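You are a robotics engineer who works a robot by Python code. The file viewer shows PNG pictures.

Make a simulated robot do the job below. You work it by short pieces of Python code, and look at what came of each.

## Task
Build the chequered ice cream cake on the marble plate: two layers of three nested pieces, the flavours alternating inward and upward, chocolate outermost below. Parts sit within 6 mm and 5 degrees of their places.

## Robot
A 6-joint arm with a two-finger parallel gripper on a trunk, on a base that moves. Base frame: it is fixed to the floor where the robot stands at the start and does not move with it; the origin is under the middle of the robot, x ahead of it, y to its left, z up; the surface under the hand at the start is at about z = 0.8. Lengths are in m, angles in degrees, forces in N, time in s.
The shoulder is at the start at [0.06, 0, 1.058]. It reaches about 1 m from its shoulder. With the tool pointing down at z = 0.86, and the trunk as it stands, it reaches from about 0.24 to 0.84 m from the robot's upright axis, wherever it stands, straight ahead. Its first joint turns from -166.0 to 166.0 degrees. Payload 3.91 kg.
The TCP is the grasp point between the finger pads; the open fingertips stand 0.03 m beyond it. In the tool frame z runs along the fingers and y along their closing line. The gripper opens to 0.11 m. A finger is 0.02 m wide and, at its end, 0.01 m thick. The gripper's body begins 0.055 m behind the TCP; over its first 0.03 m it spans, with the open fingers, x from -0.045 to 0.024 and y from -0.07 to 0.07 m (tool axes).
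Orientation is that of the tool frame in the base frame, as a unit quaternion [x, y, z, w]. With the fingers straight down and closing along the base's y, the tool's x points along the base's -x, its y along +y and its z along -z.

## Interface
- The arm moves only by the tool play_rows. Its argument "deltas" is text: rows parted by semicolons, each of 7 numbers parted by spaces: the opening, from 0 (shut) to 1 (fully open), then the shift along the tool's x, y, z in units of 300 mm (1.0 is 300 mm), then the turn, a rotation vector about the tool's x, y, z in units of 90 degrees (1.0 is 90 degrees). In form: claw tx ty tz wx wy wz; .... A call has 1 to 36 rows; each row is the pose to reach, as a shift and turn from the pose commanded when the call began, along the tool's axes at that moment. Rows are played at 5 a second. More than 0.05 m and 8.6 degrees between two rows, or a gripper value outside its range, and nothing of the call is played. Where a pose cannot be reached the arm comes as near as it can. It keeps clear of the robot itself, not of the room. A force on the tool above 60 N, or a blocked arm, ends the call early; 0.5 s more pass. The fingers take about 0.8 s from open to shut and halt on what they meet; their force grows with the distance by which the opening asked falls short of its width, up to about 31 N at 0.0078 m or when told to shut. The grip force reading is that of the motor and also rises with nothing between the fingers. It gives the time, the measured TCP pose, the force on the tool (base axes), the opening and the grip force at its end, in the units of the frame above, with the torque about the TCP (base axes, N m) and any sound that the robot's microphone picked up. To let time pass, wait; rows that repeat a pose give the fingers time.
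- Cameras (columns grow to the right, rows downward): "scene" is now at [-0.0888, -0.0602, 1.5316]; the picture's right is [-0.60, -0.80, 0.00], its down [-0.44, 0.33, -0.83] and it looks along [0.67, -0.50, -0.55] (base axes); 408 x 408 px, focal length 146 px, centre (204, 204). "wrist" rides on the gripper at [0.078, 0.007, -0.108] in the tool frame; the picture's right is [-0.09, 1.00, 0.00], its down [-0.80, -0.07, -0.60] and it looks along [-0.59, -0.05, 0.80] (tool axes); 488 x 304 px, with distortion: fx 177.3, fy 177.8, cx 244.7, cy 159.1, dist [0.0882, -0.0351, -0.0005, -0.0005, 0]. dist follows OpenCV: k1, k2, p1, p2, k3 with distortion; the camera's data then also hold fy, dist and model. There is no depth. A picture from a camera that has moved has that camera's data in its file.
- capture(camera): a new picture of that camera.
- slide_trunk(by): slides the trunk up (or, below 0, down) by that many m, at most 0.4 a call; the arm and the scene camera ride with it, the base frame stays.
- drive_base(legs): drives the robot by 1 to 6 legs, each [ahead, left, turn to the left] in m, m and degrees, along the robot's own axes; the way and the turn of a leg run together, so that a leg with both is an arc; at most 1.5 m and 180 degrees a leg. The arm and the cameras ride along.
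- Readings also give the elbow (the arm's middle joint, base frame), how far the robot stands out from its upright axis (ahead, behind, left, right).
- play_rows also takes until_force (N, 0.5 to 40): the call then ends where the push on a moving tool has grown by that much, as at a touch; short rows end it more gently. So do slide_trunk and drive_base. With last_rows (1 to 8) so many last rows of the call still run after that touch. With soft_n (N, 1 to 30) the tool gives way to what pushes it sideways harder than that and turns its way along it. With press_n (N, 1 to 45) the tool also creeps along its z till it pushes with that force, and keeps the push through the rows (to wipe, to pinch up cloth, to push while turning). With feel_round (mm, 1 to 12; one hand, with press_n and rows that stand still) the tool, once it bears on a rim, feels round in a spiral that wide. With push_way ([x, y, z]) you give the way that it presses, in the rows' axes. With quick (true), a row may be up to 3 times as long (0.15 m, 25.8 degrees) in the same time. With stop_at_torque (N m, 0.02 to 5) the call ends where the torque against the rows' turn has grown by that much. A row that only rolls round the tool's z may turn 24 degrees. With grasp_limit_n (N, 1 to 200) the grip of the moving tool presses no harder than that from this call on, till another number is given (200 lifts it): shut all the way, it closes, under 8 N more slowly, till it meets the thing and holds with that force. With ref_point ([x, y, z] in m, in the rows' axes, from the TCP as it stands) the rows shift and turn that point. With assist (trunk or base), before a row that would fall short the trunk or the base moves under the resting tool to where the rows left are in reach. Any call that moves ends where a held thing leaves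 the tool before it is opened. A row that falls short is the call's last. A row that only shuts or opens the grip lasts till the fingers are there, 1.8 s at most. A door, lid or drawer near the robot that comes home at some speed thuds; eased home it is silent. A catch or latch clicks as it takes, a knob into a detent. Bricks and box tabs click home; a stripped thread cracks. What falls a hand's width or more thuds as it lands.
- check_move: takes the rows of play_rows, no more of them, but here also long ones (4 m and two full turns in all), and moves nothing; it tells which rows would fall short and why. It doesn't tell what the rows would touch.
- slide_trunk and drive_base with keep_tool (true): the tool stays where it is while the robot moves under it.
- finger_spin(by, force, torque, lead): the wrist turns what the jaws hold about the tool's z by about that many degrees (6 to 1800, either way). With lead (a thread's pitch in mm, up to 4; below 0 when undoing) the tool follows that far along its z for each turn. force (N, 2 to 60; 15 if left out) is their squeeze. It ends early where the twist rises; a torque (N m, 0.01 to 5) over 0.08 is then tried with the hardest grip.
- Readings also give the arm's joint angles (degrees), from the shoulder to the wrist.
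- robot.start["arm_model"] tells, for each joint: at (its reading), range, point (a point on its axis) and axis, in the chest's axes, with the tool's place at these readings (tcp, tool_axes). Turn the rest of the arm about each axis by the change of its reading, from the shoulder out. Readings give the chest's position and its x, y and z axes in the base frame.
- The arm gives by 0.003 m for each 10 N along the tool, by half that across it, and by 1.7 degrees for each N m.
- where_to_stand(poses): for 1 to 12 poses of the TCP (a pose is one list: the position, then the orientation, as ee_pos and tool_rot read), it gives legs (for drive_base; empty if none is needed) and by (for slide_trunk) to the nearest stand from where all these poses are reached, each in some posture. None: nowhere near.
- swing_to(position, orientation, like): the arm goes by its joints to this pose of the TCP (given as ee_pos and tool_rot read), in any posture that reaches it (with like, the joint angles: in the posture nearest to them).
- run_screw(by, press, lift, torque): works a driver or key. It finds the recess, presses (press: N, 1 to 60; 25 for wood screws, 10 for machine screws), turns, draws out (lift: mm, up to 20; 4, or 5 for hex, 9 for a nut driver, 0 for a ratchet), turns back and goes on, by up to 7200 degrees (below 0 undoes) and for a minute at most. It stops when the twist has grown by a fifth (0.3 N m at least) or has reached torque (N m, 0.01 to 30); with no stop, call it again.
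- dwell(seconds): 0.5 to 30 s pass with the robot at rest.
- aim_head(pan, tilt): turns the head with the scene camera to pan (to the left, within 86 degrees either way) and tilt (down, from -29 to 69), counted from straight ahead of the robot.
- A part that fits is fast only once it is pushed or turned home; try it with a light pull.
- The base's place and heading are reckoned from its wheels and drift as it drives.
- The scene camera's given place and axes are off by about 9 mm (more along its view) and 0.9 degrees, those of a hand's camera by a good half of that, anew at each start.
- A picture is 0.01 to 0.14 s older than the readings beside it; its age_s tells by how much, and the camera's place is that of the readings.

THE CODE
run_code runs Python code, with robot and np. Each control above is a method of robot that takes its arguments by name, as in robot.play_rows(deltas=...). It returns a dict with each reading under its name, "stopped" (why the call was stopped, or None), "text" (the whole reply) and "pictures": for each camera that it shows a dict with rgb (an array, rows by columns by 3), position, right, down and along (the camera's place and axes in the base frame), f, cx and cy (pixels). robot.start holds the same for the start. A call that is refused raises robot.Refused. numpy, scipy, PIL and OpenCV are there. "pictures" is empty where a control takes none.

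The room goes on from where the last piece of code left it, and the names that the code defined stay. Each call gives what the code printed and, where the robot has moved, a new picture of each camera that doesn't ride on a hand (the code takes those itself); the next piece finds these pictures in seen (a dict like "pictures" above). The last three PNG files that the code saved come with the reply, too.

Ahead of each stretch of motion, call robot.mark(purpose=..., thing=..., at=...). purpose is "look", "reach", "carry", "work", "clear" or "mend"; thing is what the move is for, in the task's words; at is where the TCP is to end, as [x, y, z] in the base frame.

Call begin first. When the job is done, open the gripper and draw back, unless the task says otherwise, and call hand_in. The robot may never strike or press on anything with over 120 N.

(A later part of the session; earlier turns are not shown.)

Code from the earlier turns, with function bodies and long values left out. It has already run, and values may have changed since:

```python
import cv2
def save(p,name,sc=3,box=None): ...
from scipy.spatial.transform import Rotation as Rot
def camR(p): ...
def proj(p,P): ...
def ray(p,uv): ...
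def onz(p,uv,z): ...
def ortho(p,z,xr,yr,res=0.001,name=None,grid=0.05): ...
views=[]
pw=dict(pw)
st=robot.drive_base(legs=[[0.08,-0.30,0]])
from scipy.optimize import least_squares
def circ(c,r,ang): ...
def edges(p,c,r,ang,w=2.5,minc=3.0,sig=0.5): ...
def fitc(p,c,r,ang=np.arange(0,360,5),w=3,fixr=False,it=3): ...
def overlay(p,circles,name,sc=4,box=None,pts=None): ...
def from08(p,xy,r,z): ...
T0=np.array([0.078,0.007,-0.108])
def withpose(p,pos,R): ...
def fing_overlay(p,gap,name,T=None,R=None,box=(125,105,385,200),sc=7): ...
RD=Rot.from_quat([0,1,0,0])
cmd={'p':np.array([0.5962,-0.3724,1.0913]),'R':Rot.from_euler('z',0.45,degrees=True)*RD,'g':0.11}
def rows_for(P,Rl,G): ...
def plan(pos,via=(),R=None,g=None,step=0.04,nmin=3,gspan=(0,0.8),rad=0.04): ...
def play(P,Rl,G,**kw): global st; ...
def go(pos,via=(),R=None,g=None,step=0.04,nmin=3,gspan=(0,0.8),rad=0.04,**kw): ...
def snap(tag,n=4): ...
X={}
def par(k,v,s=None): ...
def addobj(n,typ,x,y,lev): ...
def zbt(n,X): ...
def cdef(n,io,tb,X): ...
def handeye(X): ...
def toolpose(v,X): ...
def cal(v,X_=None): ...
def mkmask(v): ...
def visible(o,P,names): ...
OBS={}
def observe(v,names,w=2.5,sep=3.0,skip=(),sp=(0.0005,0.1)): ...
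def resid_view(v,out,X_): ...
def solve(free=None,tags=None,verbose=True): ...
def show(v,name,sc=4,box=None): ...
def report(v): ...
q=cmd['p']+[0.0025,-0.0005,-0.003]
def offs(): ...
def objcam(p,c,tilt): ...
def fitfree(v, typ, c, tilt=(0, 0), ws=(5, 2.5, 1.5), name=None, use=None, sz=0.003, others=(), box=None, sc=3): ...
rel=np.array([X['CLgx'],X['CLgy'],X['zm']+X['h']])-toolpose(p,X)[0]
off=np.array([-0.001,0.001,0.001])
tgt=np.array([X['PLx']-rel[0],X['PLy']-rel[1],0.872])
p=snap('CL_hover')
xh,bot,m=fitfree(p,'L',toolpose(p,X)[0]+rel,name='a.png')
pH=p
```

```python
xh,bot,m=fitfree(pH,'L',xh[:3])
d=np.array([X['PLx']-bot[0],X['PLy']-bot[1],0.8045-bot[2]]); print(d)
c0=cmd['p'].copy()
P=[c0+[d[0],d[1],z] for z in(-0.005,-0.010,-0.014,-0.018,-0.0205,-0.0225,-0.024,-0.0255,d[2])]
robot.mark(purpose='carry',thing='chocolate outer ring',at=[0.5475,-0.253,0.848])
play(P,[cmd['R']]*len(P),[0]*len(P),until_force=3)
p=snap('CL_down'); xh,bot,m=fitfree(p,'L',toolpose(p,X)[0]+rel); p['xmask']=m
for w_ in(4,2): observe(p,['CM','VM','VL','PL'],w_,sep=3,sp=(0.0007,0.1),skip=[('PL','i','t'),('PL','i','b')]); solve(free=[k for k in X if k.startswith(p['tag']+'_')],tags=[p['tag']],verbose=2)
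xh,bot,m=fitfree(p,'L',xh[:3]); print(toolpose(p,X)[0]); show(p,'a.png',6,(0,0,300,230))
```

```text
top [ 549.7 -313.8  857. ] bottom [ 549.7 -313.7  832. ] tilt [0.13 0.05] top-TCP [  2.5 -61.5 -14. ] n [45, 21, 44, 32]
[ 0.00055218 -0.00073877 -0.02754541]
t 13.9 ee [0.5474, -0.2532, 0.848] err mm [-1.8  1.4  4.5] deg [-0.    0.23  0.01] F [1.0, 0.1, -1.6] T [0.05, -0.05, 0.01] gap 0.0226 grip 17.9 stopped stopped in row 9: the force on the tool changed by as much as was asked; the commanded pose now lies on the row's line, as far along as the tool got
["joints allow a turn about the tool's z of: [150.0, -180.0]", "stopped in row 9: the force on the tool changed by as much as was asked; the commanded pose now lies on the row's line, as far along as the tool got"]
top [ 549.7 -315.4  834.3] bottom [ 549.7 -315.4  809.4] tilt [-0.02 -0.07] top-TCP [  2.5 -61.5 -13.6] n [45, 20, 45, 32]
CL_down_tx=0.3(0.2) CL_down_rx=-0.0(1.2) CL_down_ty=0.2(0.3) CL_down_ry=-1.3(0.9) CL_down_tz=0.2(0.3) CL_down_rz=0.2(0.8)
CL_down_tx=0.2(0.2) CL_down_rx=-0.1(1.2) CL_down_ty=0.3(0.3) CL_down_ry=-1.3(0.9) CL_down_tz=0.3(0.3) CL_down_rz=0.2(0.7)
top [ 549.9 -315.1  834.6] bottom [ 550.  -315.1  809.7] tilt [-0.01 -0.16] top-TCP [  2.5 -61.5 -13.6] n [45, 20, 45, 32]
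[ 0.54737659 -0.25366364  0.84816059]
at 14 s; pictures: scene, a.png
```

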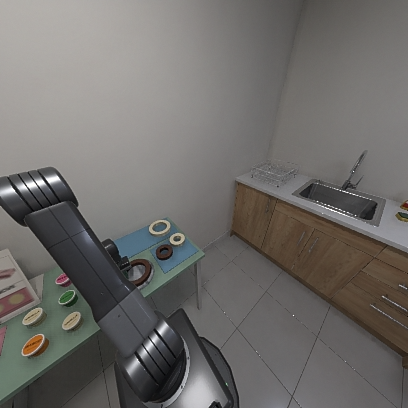

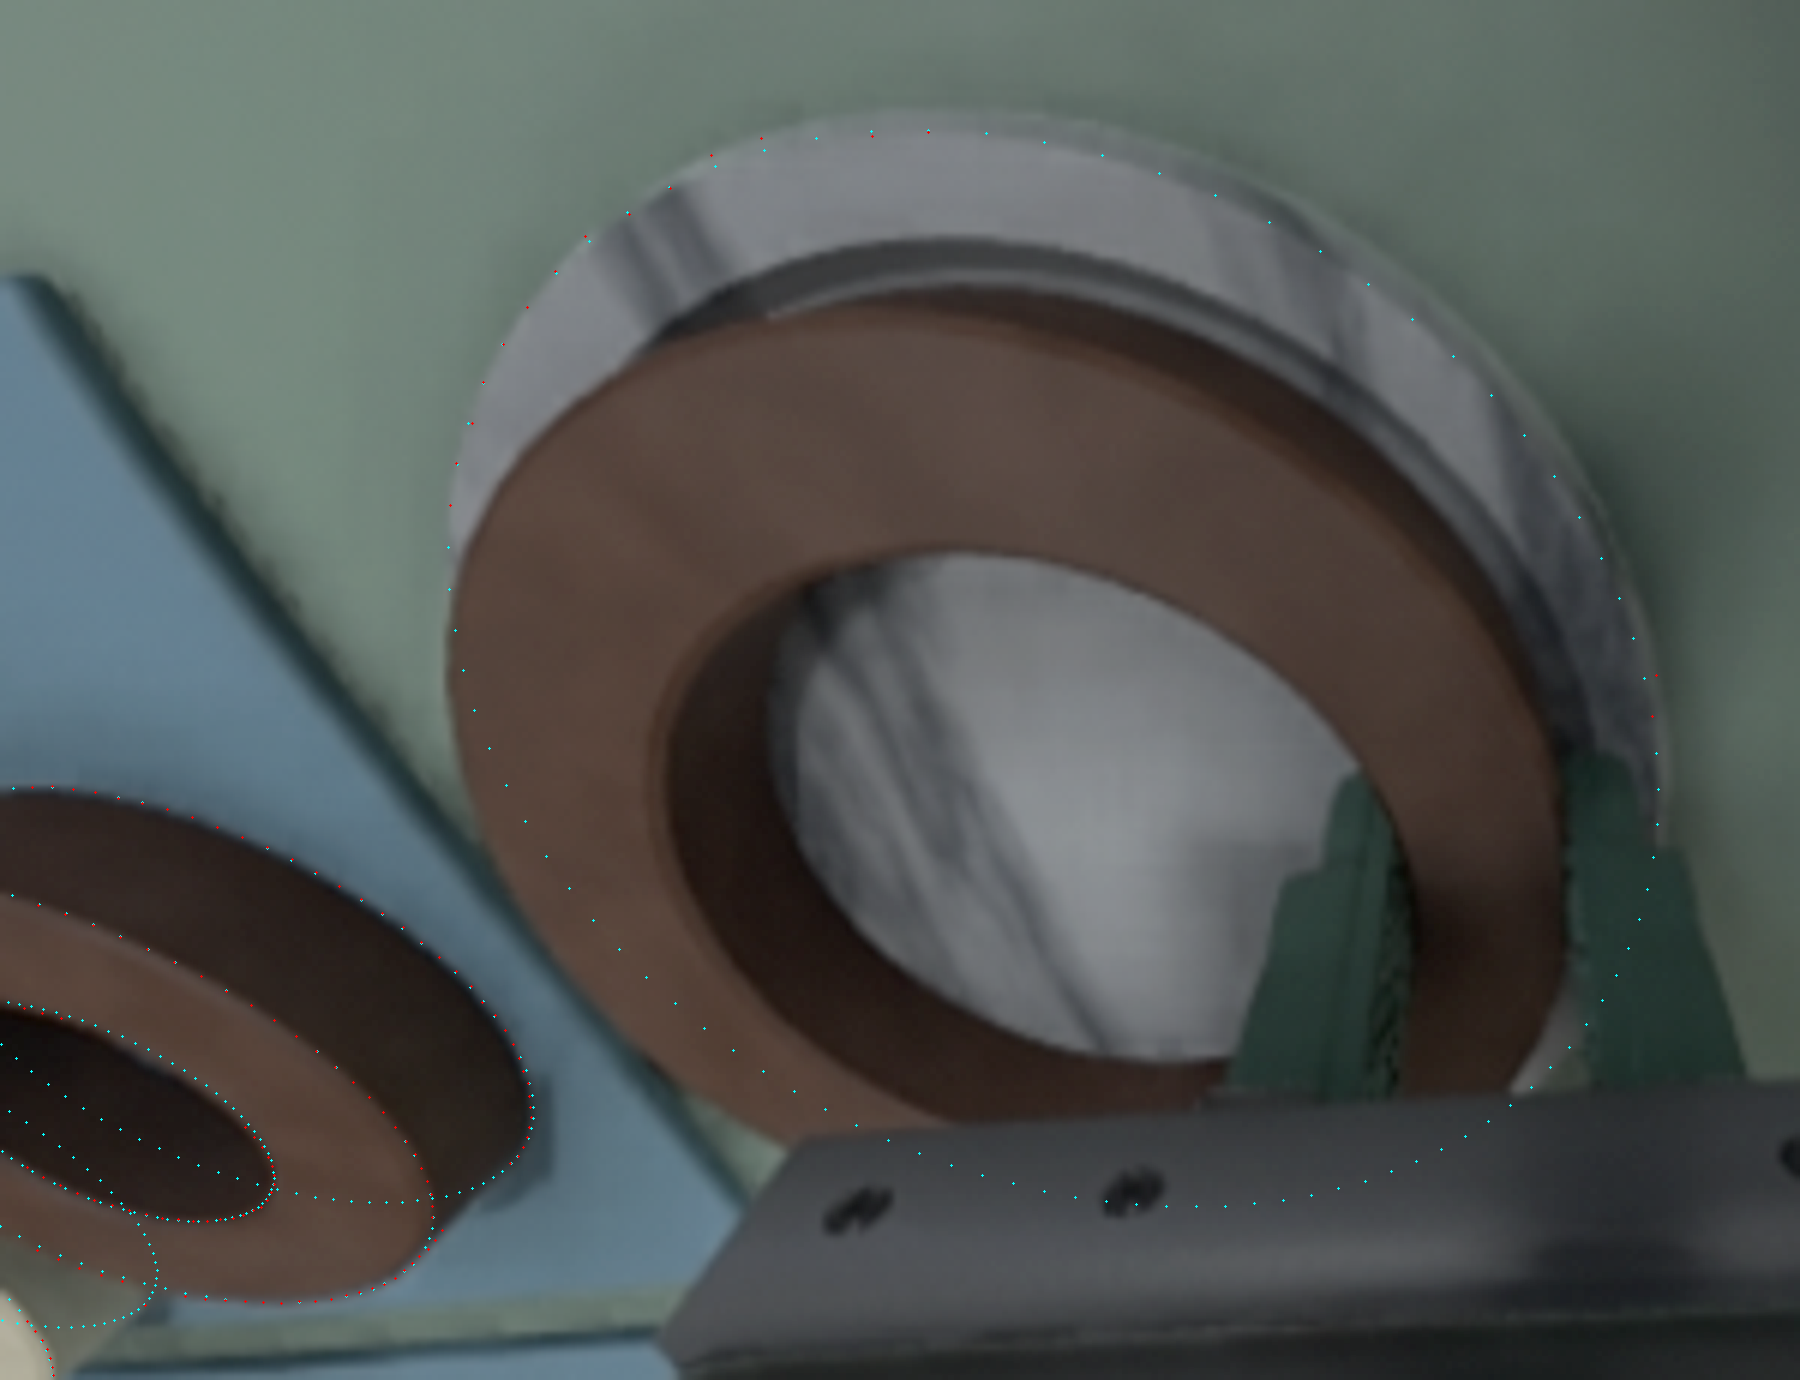

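```python
cmd['p'][2]=0.848; p['cmd']=dict(cmd); off=np.array([-0.0016,0.0012,0.0003])
par('zp',0.8092,0.0015); X['hrim']=0.0037
addobj('CL1','L',0.550,-0.3151,'1')
c0=cmd['p'].copy()
robot.mark(purpose='clear',thing='chocolate outer ring',at=(c0+off+[0,0,0.035]).tolist())
play([c0,c0+[0,0,0.008],c0+[0,0,0.022],c0+[0,0,0.035]],[cmd['R']]*4,[0.042]*4)
def yawR(a): return Rot.from_euler('z',a,degrees=True)*RD
tgt=np.array([X['VMx'],X['VMy'],0.882])
robot.mark(purpose='reach',thing='vanilla middle ring',at=[tgt[0],tgt[1],0.853])
go(tgt-off,via=[(cmd['p']+tgt)/2+[0,0,0.035]],R=yawR(-20),g=0.11,step=0.047,rad=0.2)
p=snap('VM_pre')
def look(p,names,ws=(5,2),skip=[('PL','i','t'),('PL','i','b')],verbose=1):
    for w_ in ws:
        observe(p,names,w_,sep=max(3,1.5*w_),sp=(0.0007,0.1),skip=skip)
        if w_!=ws[-1]: solve(free=[k for k in X if k.startswith(p['tag']+'_')],tags=[p['tag']],verbose=0)
        else: solve(verbose=verbose)
    report(p); tp,tR=toolpose(p,X); print('tool',(tp*1e3).round(1),'off',((tp-cmd['p'])*1e3).round(1),np.degrees((Rot.from_matrix(tR)*cmd['R'].inv()).as_rotvec()).round(2))
    return tp
tp=look(p,['VM','CM','VL','CL1','PL','CC','VC']); show(p,'a.png',4)
```

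```text
t 15.7 ee [0.5474, -0.2534, 0.8832] err mm [-1.8  1.2  0.2] deg [-0.    0.23  0.01] F [-0.9, 0.0, 0.3] T [0.0, 0.02, 0.02] gap 0.0418 grip 0.0 stopped None
["joints allow a turn about the tool's z of: [150.0, -180.0]"]
t 18.5 ee [0.6183, -0.5966, 0.8817] err mm [-1.9  0.4  0. ] deg [0.02 0.11 0.08] F [-0.3, -0.1, -0.6] T [0.01, 0.0, 0.03] gap 0.1099 grip 0.1 stopped None
["joints allow a turn about the tool's z of: [170.0, -160.0]"]
htx=2.9(0.5) hrx=7.9(0.9) hty=-1.3(0.3) hry=-2.6(1.1) htz=-6.7(1.0) hrz=-5.1(1.8) fw=9.3(0.2) fz=30.1(0.7) zm=805.0(1.1) h=25.0(0.1) zp=809.2(1.4) hrim=3.8(1.7) Lo=73.8(0.1) Li=50.2(0.1) Mo=48.9(0.1) Mi=25.3(0.1) Co=24.0(0.1) Po=88.1(0.3) Pi=79.3(0.5) CL0x=785.4(0.7) CL0y=-340.3(0.5) CLx=779.4(0.6) CLy=-393.9(0.4) VLx=790.8(0.7) VLy=-550.6(0.5) VMx=618.4(0.6) VMy=-596.2(0.5) CMx=581.9(0.5) CMy=-488.5(0.4) VCx=816.7(0.7) VCy=-212.6(0.5) CCx=739.7(0.6) CCy=-206.3(0.5) PLx=550.0(0.6) PLy=-314.6(0.5) CLgx=780.9(0.6) CLgy=-394.0(0.4) CL1x=550.0(20.0) CL1y=-315.1(20.0)
('VM', 'o', 't') 82 -0.00 0.10; ('VM', 'o', 'b') 18 -0.07 0.10; ('VM', 'i', 't') 52 -0.05 0.13; ('VM', 'i', 'b') 25 -0.01 0.11; ('CM', 'o', 't') 50 0.00 0.10; ('CM', 'o', 'b') 14 -0.12 0.13; ('CM', 'i', 't') 36 0.17 0.17; ('CM', 'i', 'b') 18 0.04 0.08; ('VL', 'o', 'b') 6 0.05 0.13; 
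tool [ 618.7 -595.7  881.4] off [-1.6  1.4 -0.3] [-0.1   0.13  0.19]
at 18 s; pictures: scene, a.png
```

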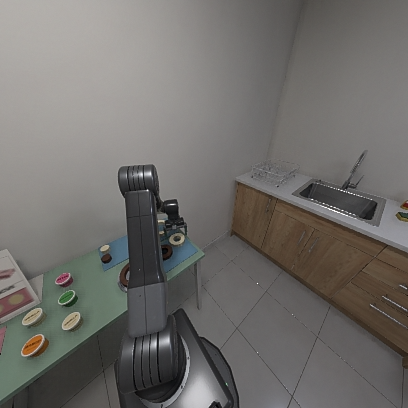

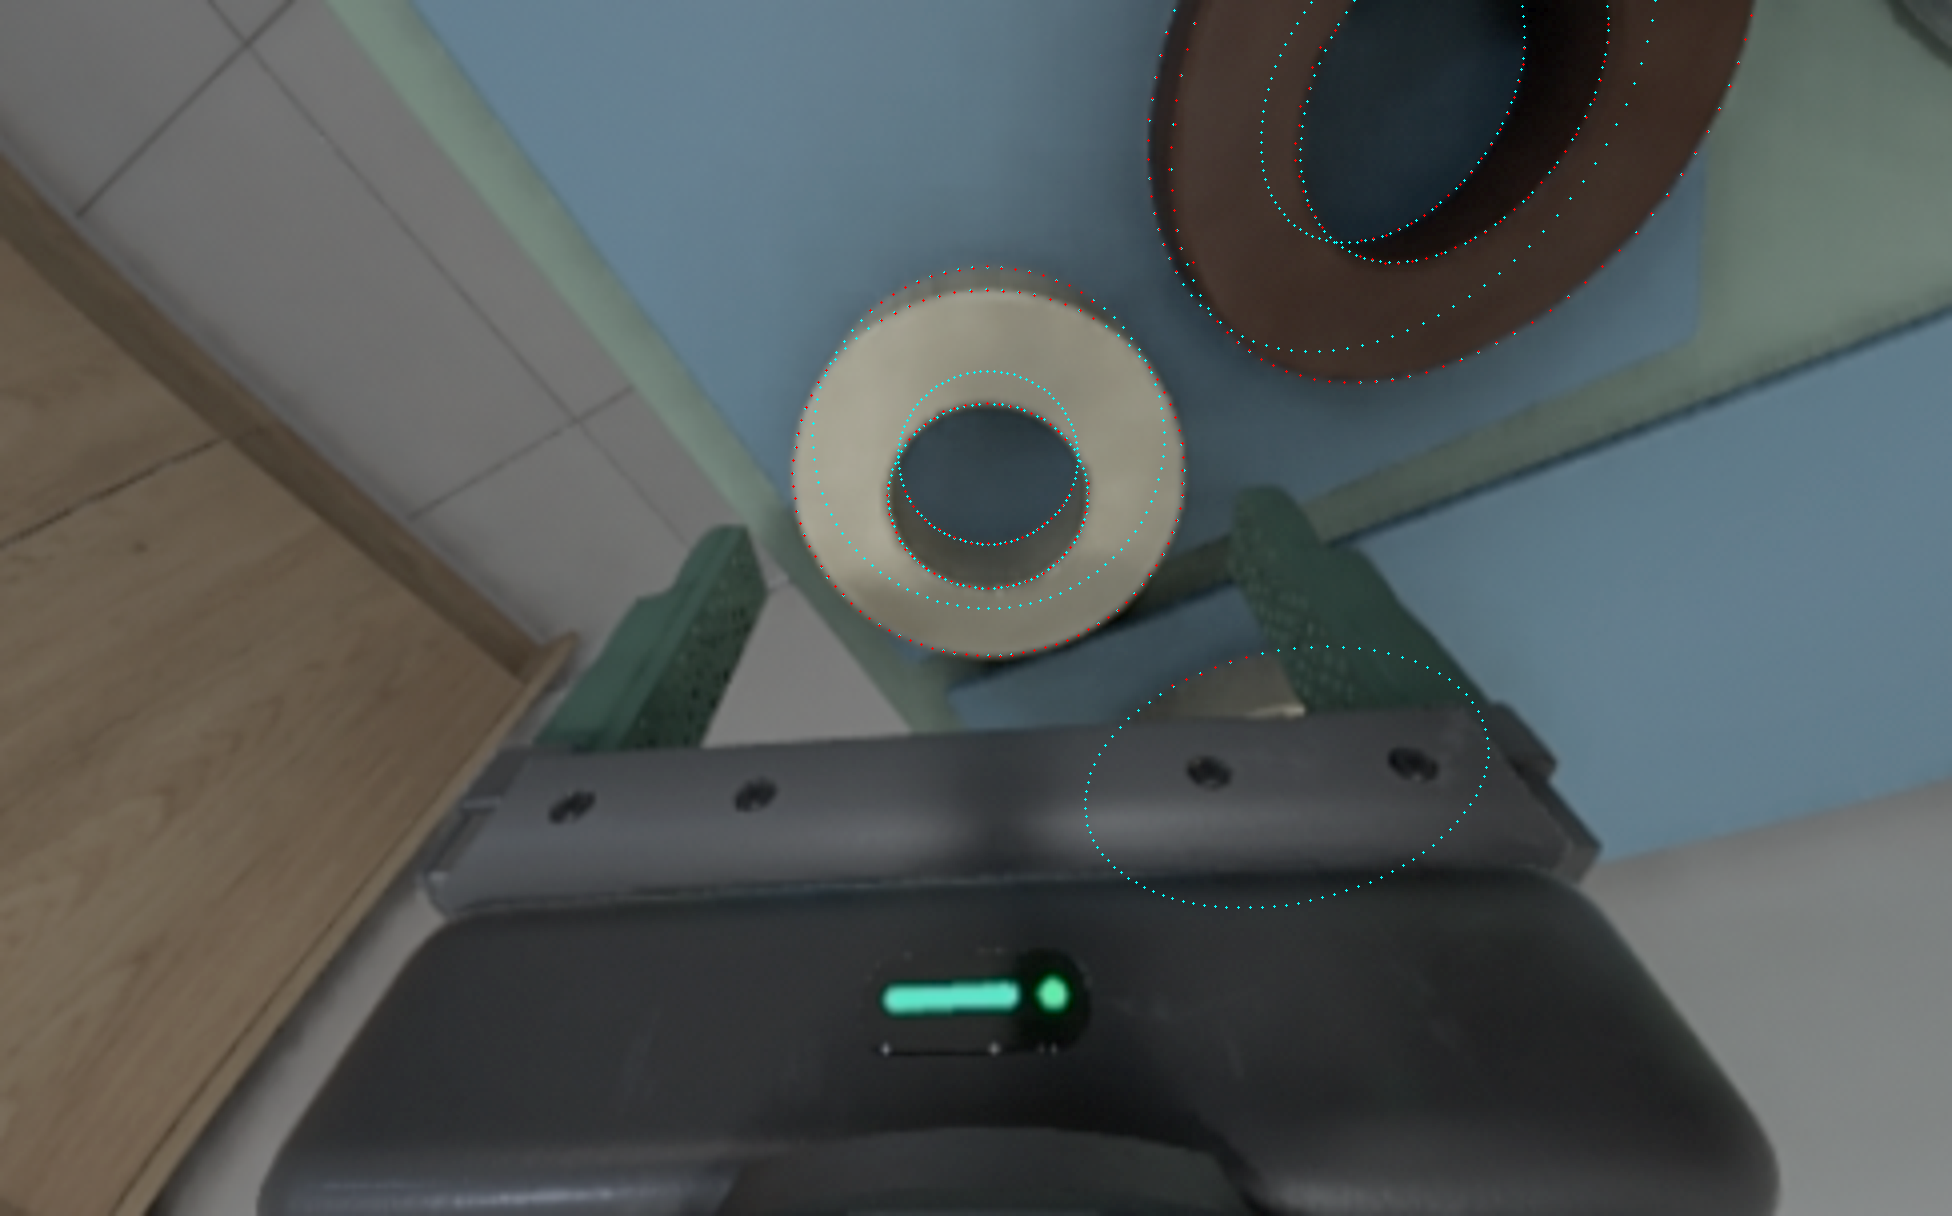

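```python
tgt=np.array([X['VMx'],X['VMy'],X['zm']+X['h']+0.03-0.008])
robot.mark(purpose='reach',thing='vanilla middle ring',at=tgt.tolist())
P,Rl,G=plan(cmd['p']+tgt-tp,nmin=4)
play(P+[P[-1]],Rl+[Rl[-1]],G+[0.0],grasp_limit_n=14)
p=snap('VM_grip'); addobj('VMg','M',X['VMx'],X['VMy'],'m')
tp=look(p,['VMg','CM','VL']); show(p,'a.png',3)
rel=np.array([X['VMgx'],X['VMgy'],X['zm']+X['h']])-tp; print(rel)
```

```text
t 21.1 ee [0.618, -0.5965, 0.853] err mm [-2.   1.1  0.7] deg [0.02 0.11 0.08] F [-0.5, -0.5, 0.1] T [-0.04, -0.04, -0.01] gap 0.0966 grip 12.4 stopped None
["joints allow a turn about the tool's z of: [170.0, -160.0]"]
htx=2.9(0.5) hrx=8.6(0.9) hty=-1.2(0.3) hry=-2.9(1.0) htz=-6.6(1.0) hrz=-5.5(1.6) fw=9.3(0.2) fz=30.1(0.7) zm=805.3(1.0) h=24.9(0.1) zp=809.2(1.4) hrim=4.0(1.7) Lo=73.8(0.1) Li=50.1(0.1) Mo=48.9(0.1) Mi=25.3(0.1) Co=24.0(0.1) Po=88.1(0.3) Pi=79.2(0.5) CL0x=785.3(0.7) CL0y=-340.3(0.5) CLx=779.4(0.6) CLy=-393.8(0.4) VLx=790.9(0.7) VLy=-550.4(0.5) VMx=618.6(0.6) VMy=-596.1(0.5) CMx=582.0(0.5) CMy=-488.4(0.4) VCx=816.5(0.7) VCy=-212.7(0.5) CCx=739.6(0.6) CCy=-206.5(0.5) PLx=550.1(0.6) PLy=-314.6(0.5) CLgx=780.9(0.6) CLgy=-394.0(0.4) CL1x=550.0(20.0) CL1y=-315.1(20.0) VMgx=618.3(0.6) VMgy=-598.0(0.5)
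('VMg', 'o', 't') 45 -0.01 0.15; ('VMg', 'o', 'b') 23 -0.05 0.08; ('VMg', 'i', 't') 54 -0.04 0.11; ('VMg', 'i', 'b') 26 -0.05 0.11; ('CM', 'o', 't') 51 0.06 0.13; ('CM', 'o', 'b') 16 0.00 0.07; ('CM', 'i', 't') 35 0.17 0.22; ('CM', 'i', 'b') 18 0.04 0.15; 
tool [ 617.9 -597.7  851.5] off [-2.1 -0.1 -0.7] [-0.11  0.16  0.18]
[ 0.00036121 -0.00030404 -0.02133966]
at 21 s; pictures: scene, a.png
```

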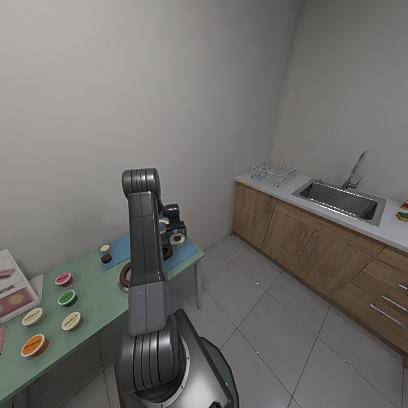

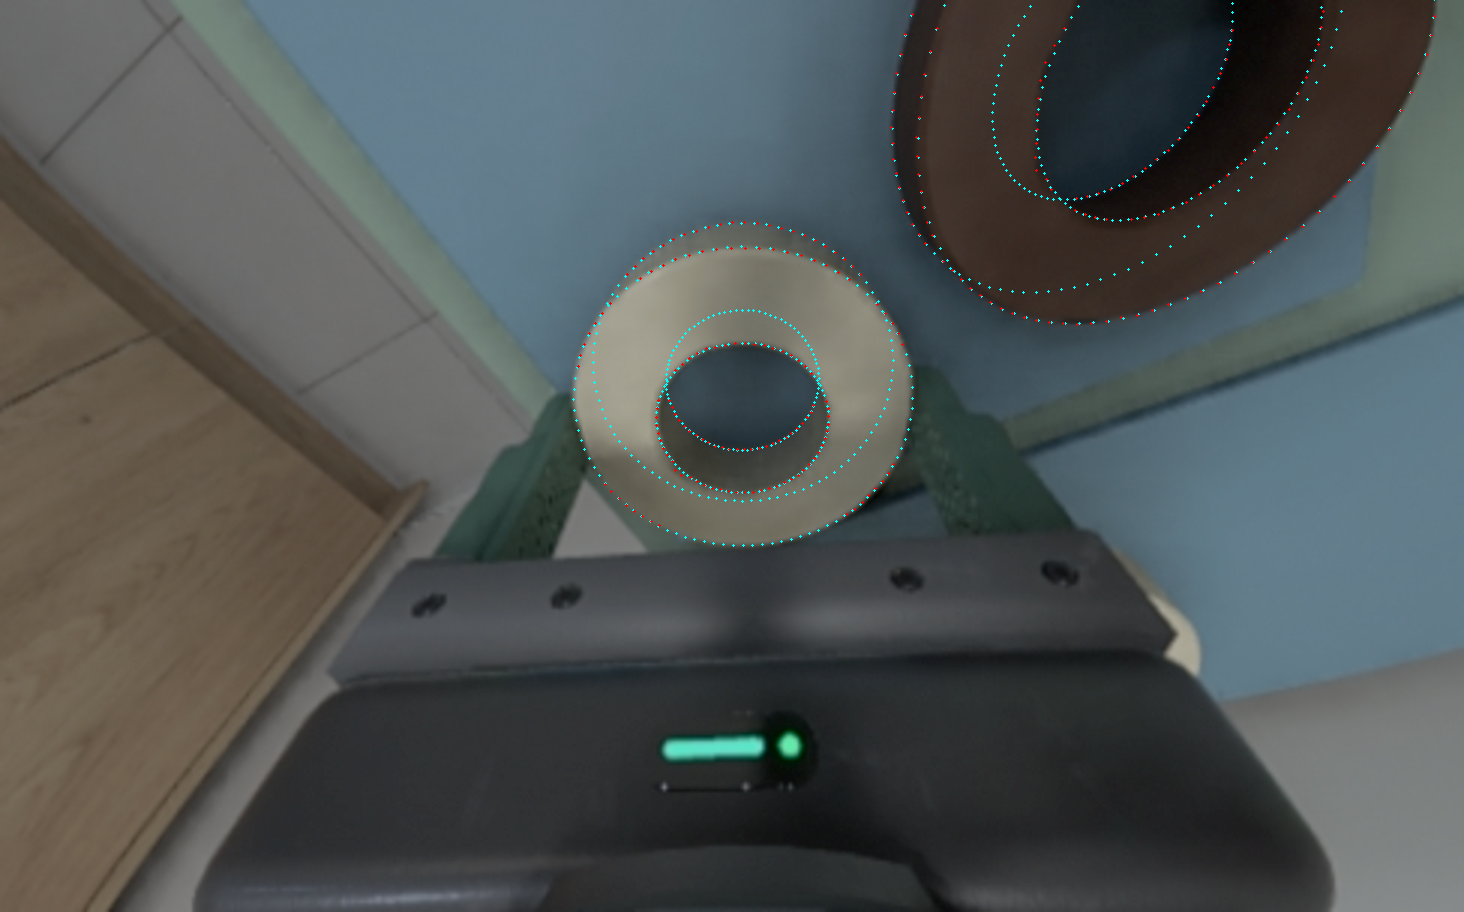

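```python
off=np.array([-0.0016,0.0012,0.0])
tgt=np.array([X['CL1x']-rel[0],X['CL1y']-rel[1],X['zp']+2*X['h']+0.008-rel[2]])
robot.mark(purpose='carry',thing='vanilla middle ring',at=[tgt[0],tgt[1],0.865])
go(tgt-off,via=[cmd['p']+[0,0,0.06],tgt-off+[0,0,0.022]],step=0.04,rad=0.03)
p=snap('VM_hover')
xh,bot,m=fitfree(p,'M',toolpose(p,X)[0]+rel); p['xmask']=m
tp=look(p,['CL1','CM','VL','PL','CC','VC']); show(p,'a.png',4)
xh,bot,m=fitfree(p,'M',xh[:3],name='b.png',box=(150,30,350,200),sc=7)
```

```text
t 24.1 ee [0.5489, -0.3143, 0.8883] err mm [-2.3  1.7 -0.1] deg [0.04 0.23 0.08] F [-0.6, -0.3, -1.3] T [0.0, 0.03, 0.05] gap 0.0966 grip 11.8 stopped None
["joints allow a turn about the tool's z of: [140.0, -200.0]"]
top [ 548.7 -314.5  866.8] bottom [ 548.5 -314.6  841.9] tilt [-0.03  0.36] top-TCP [  0.2  -0.2 -21.1] n [45, 23, 80, 39]
htx=2.9(0.4) hrx=8.6(0.9) hty=-1.2(0.3) hry=-3.1(1.0) htz=-6.5(0.9) hrz=-5.9(1.6) fw=9.3(0.2) fz=30.2(0.7) zm=805.1(0.9) h=24.9(0.1) zp=809.3(1.0) hrim=3.6(1.0) Lo=73.8(0.1) Li=50.2(0.1) Mo=48.9(0.1) Mi=25.3(0.1) Co=24.0(0.1) Po=88.2(0.3) Pi=79.2(0.5) CL0x=785.3(0.6) CL0y=-340.2(0.5) CLx=779.4(0.6) CLy=-393.8(0.4) VLx=791.0(0.6) VLy=-550.4(0.5) VMx=618.6(0.6) VMy=-596.2(0.5) CMx=582.0(0.5) CMy=-488.4(0.4) VCx=816.5(0.6) VCy=-212.5(0.5) CCx=739.6(0.6) CCy=-206.4(0.5) PLx=549.9(0.5) PLy=-314.5(0.4) CLgx=780.9(0.6) CLgy=-393.9(0.4) CL1x=549.9(0.6) CL1y=-316.3(0.5) VMgx=618.3(0.6) VMgy=-598.1(0.5)
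('CL1', 'o', 't') 21 0.02 0.16; ('CL1', 'i', 't') 7 -0.25 0.35; ('CM', 'o', 't') 31 0.07 0.18; ('CM', 'o', 'b') 15 -0.14 0.14; ('CM', 'i', 't') 5 0.21 0.21; ('PL', 'o', 't') 48 0.01 0.45; 
tool [ 549.5 -314.6  888.3] off [-1.7  1.4 -0.1] [-0.04  0.22  0.2 ]
top [ 549.9 -314.8  867. ] bottom [ 549.7 -314.8  842.1] tilt [-0.05  0.33] top-TCP [  0.3  -0.2 -21.2] n [45, 23, 80, 39]
at 24 s; pictures: scene, a.png, b.png
```

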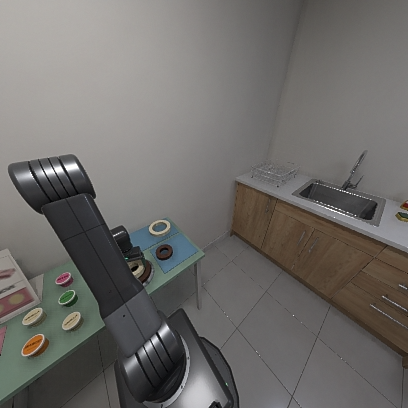

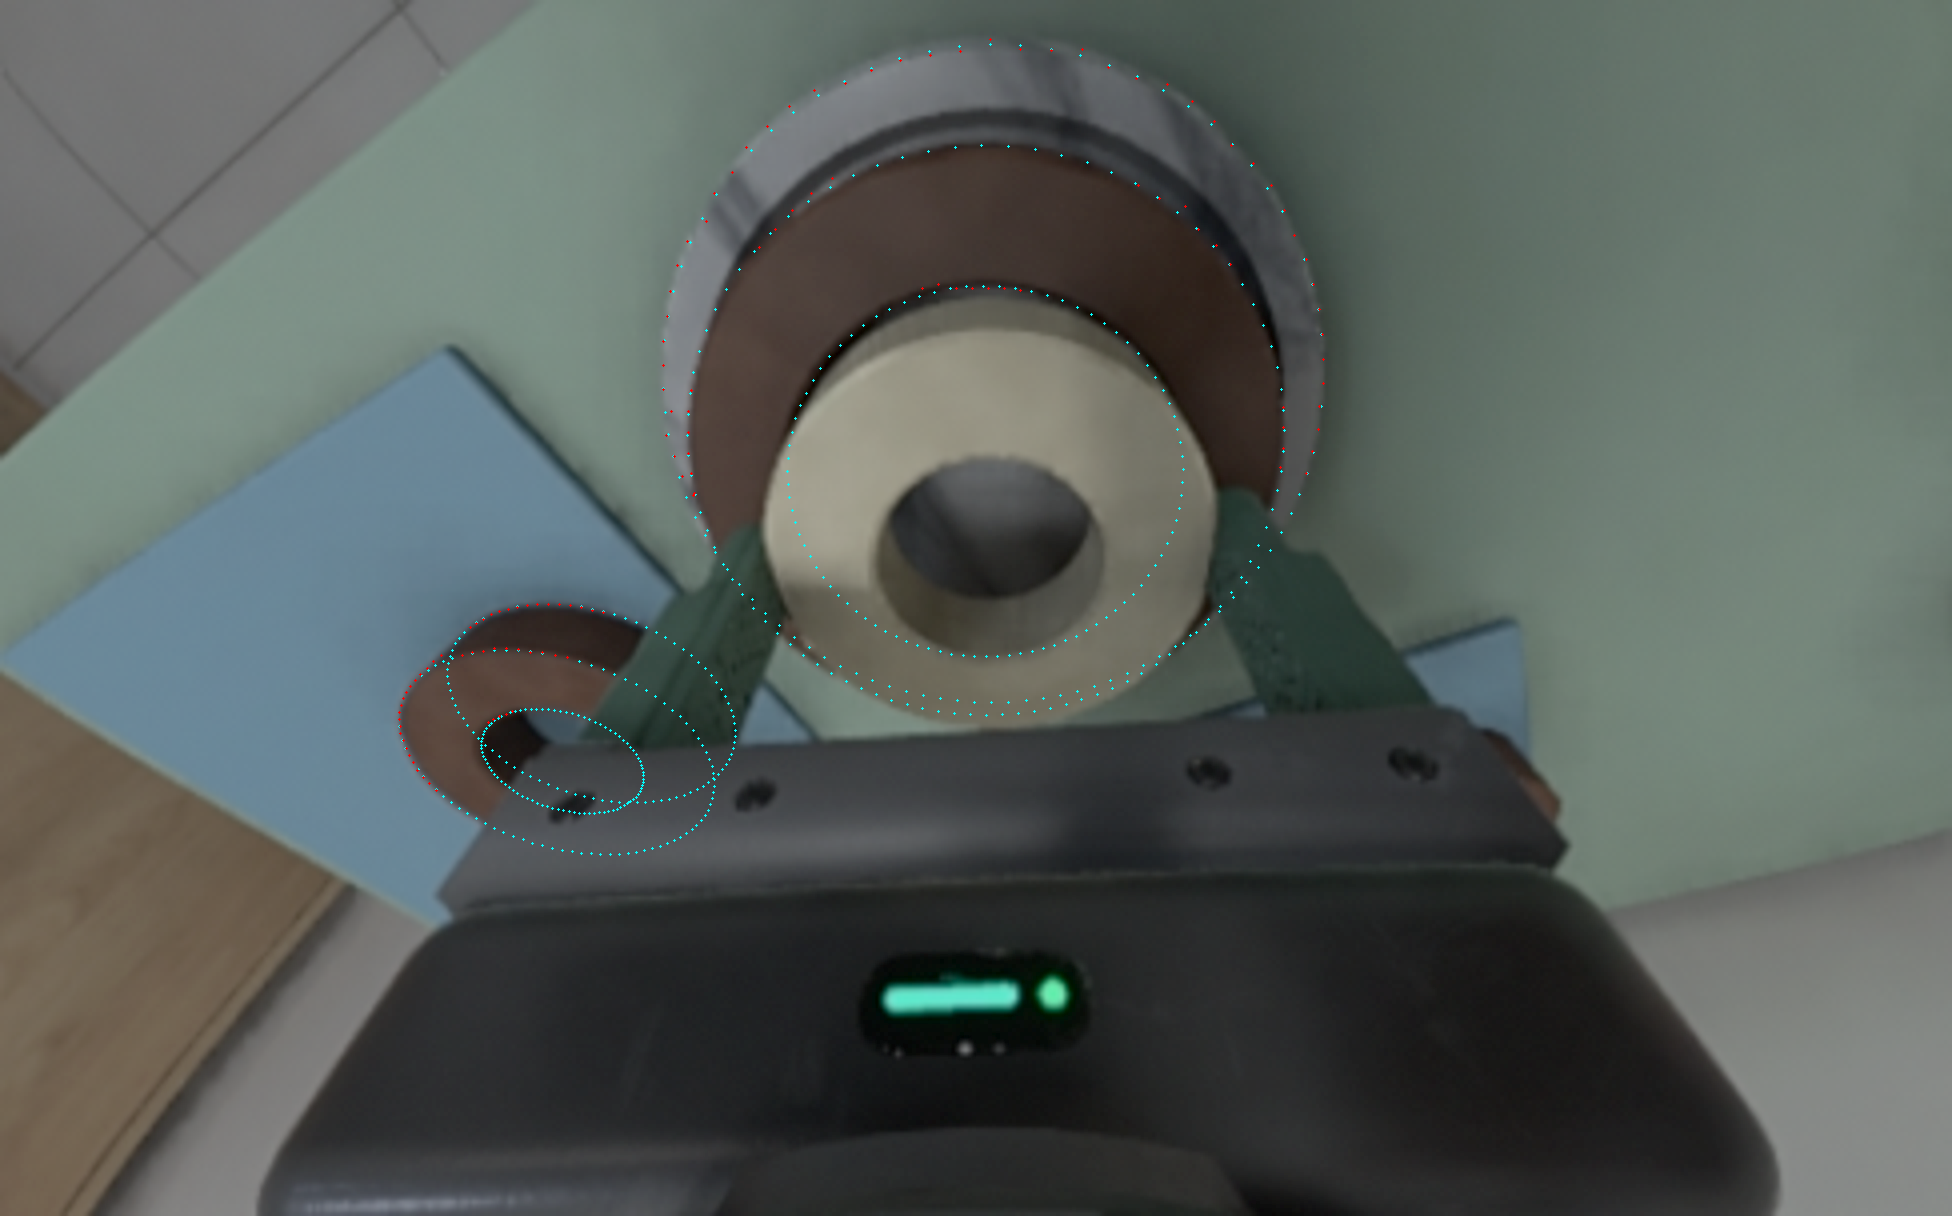

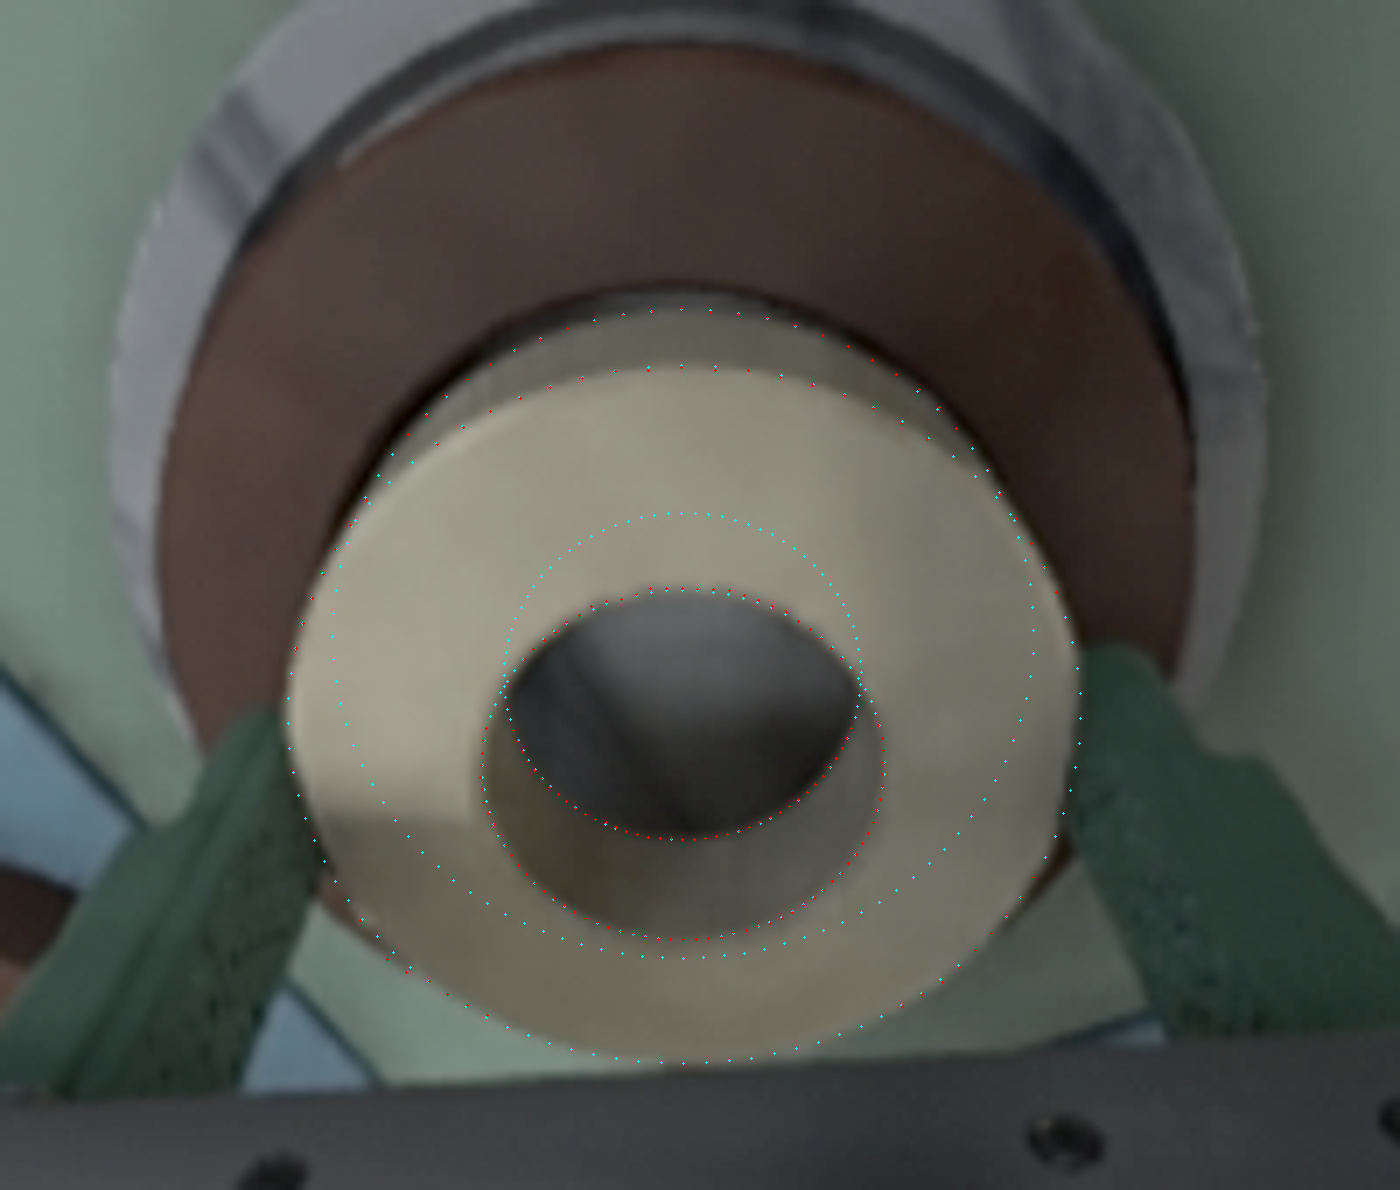

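```python
def insert(d,dz,f=4):
    c0=cmd['p'].copy(); n=int(np.ceil(abs(dz)/0.0045))
    P=[c0+[d[0],d[1],dz*(k+1)/n] for k in range(n)]
    play(P,[cmd['R']]*n,[0]*n,until_force=f)
d=np.array([X['CL1x']-bot[0],X['CL1y']-bot[1]+0.0002]); zt=X['zp']+X['h']+0.031
robot.mark(purpose='carry',thing='vanilla middle ring',at=[tp[0]+d[0],tp[1]+d[1],zt])
insert(d,zt-tp[2])
p=snap('VM_in')
xh,bot,m=fitfree(p,'M',toolpose(p,X)[0]+rel,use=('ot','it','ib')); p['xmask']=m
tp=look(p,['CL1','CM','PL'],verbose=0); print(X['CL1x'],X['CL1y'])
xh,bot,m=fitfree(p,'M',xh[:3],name='b.png',box=(140,10,360,200),sc=6,use=('ot','it','ib'))
```

```text
t 26.0 ee [0.549, -0.3171, 0.8698] err mm [-2.4  0.2  4.5] deg [0.02 0.11 0.08] F [0.1, 0.3, -1.5] T [0.01, 0.01, -0.03] gap 0.0966 grip 11.8 stopped stopped in row 6: the force on the tool changed by as much as was asked; the commanded pose now lies on the row's line, as far along as the tool got
["joints allow a turn about the tool's z of: [140.0, -200.0]", "stopped in row 6: the force on the tool changed by as much as was asked; the commanded pose now lies on the row's line, as far along as the tool got"]
top [ 549.2 -316.8  849.3] bottom [ 549.1 -316.7  824.3] tilt [0.12 0.13] top-TCP [  0.3  -0.2 -21.2] n [46, 80, 39]
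('CL1', 'o', 't') 24 -0.00 0.06; ('CM', 'o', 't') 30 0.11 0.18; ('CM', 'o', 'b') 15 -0.14 0.14; ('PL', 'o', 't') 45 0.07 0.42; 
tool [ 549.6 -316.5  869.9] off [-1.8  0.8  4.6] [0.   0.13 0.1 ]
0.5495374267054444 -0.3163045220010028
top [ 549.9 -316.6  848.8] bottom [ 549.8 -316.5  823.8] tilt [0.17 0.12] top-TCP [  0.3  -0.1 -21.2] n [46, 80, 39]
at 26 s; pictures: scene, b.png
```

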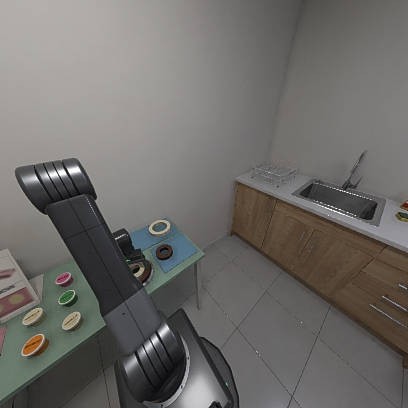

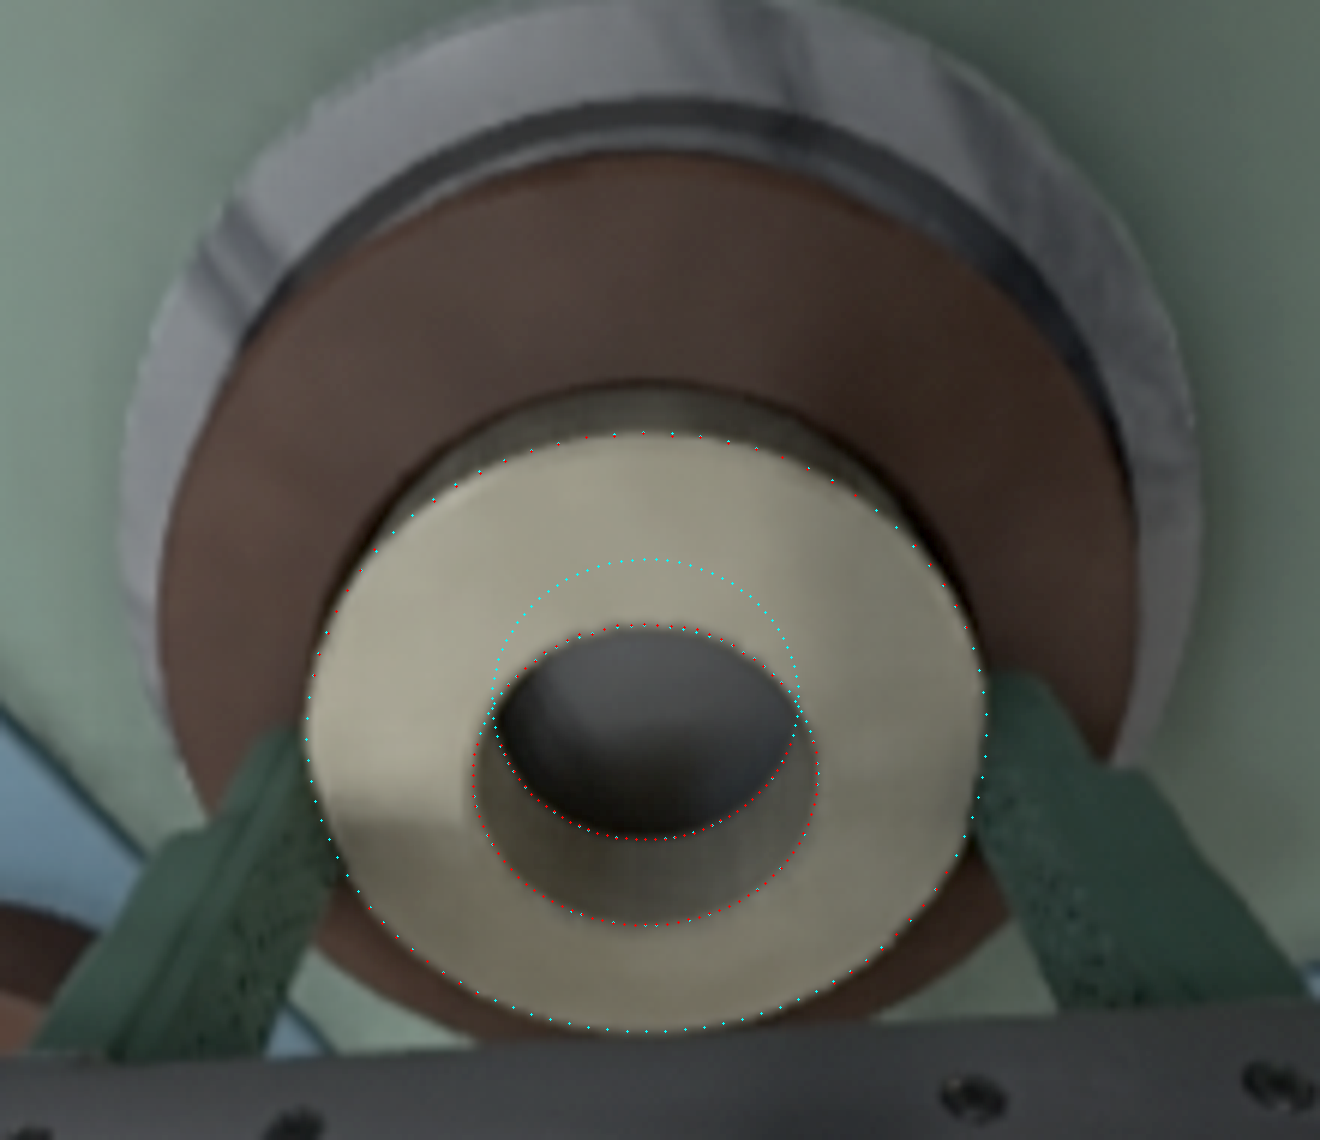

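```python
print(st['text'])
cmd['p'][2]=0.8699; p['cmd']=dict(cmd)
def enh(p,name,box,sc,lo=10,hi=110):
    a=np.clip((np.asarray(p['rgb'],float)-lo)/(hi-lo),0,1)*255; save(a,name,sc,box)
enh(p,'a.png',(155,110,225,190),13); enh(p,'b.png',(275,105,345,185),13)
```

```text
clock: 26.0
ee_pos: [0.549, -0.3171, 0.8698]
tool_rot: [0.173, 0.985, 0.0, -0.001]
force: [0.1, 0.3, -1.5]
wrist_torque: [0.01, 0.01, -0.03]
finger_gap: 0.0966
grip_force: 11.8
joint angles: [-5.8, 42.5, 0.0, 105.7, 0.1, 31.8, 26.0]
elbow: [0.3945, -0.2676, 1.406]
joints allow a turn about the tool's z of: [140.0, -200.0]
trunk travel left (down, up): [-0.473, 0.067]
robot x, y, heading: [0.081, -0.2985, 0.3]
stands out: [0.514, 0.28, 0.28, 0.28]
chest position: [0.0837, -0.2948, 1.0571]
chest axes: [[1.0, 0.0068, -0.0011], [-0.0068, 1.0, 0.0], [0.0011, 0.0001, 1.0]]
head pan, tilt: [-37.0, 33.4]
stopped in row 6: the force on the tool changed by as much as was asked; the commanded pose now lies on the row's line, as far along as the tool got
at 26 s; pictures: a.png, b.png
```

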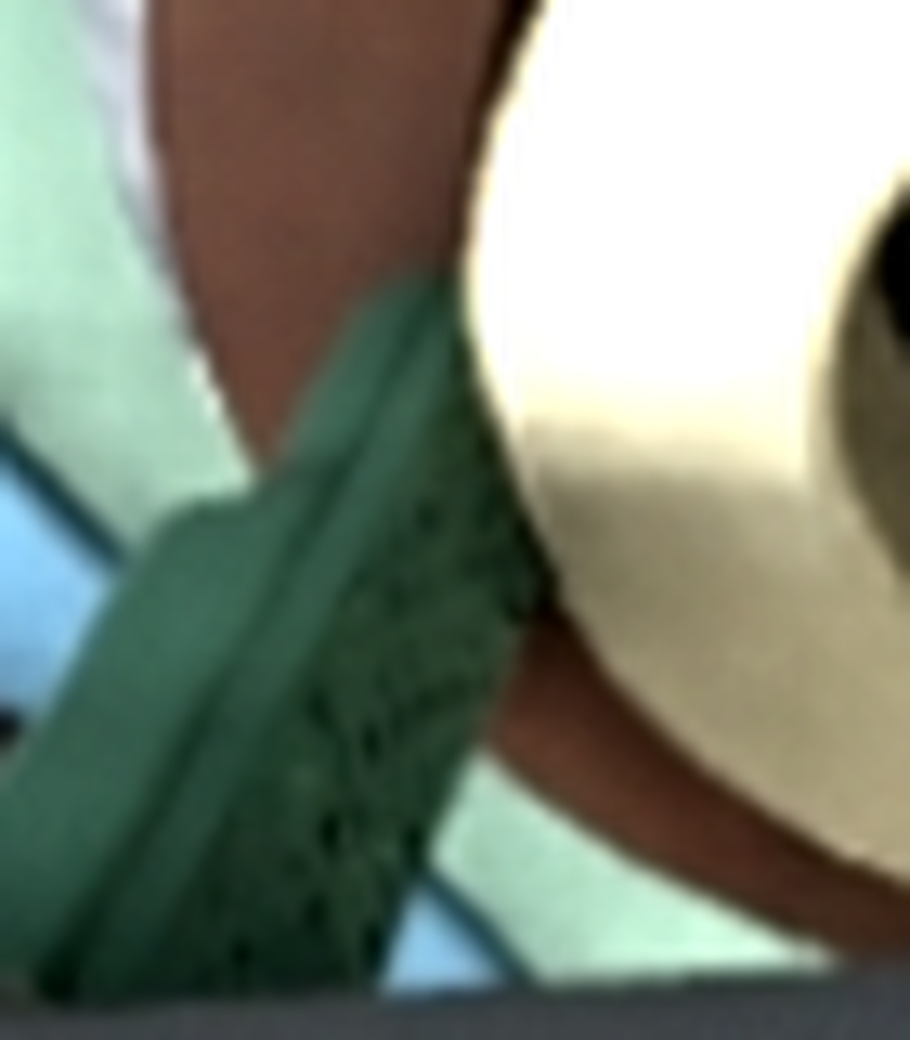

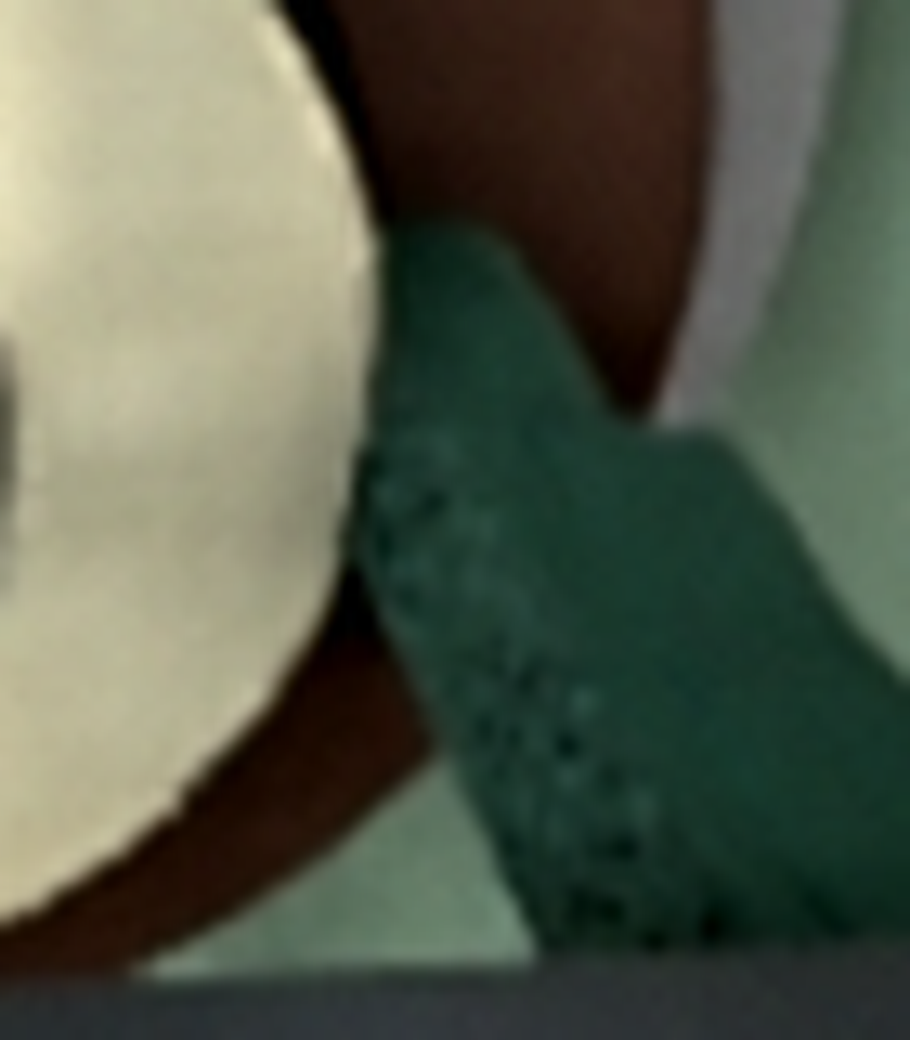

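```python
c0=cmd['p'].copy()
P=[c0+[0,0.0002,-0.0009*(k+1)] for k in range(5)]
robot.mark(purpose='carry',thing='vanilla middle ring',at=[0.5496,-0.3163,0.8654])
play(P,[cmd['R']]*5,[0]*5,until_force=4)
p=snap('VM_in2')
xh,bot,m=fitfree(p,'M',toolpose(p,X)[0]+rel,use=('ot','it','ib')); p['xmask']=m
tp=look(p,['CL1','CM','PL'],verbose=0); print(X['CL1x'],X['CL1y'],X['zp'])
xh,bot,m=fitfree(p,'M',xh[:3],name='b.png',box=(140,10,360,200),sc=6,use=('ot','it','ib'))
```

```text
t 27.2 ee [0.5494, -0.317, 0.8696] err mm [-2.   0.1  4.2] deg [0.04 0.23 0.08] F [-0.3, -0.8, -1.1] T [0.0, 0.01, 0.01] gap 0.0966 grip 11.6 stopped stopped in row 4: the force on the tool changed by as much as was asked; the commanded pose now lies on the row's line, as far along as the tool got
["joints allow a turn about the tool's z of: [140.0, -200.0]", "stopped in row 4: the force on the tool changed by as much as was asked; the commanded pose now lies on the row's line, as far along as the tool got"]
top [ 549.5 -316.6  849.1] bottom [ 549.4 -316.6  824.1] tilt [0.08 0.2 ] top-TCP [  0.2  -0.1 -21.2] n [46, 80, 39]
('CL1', 'o', 't') 26 0.04 0.11; ('CM', 'o', 't') 31 0.06 0.22; ('CM', 'o', 'b') 15 -0.14 0.15; ('PL', 'o', 't') 45 0.03 0.44; 
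tool [ 549.9 -316.6  870. ] off [-1.5  0.5  4.6] [-0.02  0.21  0.14]
0.5493158834017077 -0.3161931234382632 0.8093117055707679
top [ 550.1 -316.7  848.8] bottom [ 550.  -316.6  823.9] tilt [0.12 0.21] top-TCP [  0.3  -0.1 -21.2] n [46, 80, 39]
at 27 s; pictures: scene, b.png
```

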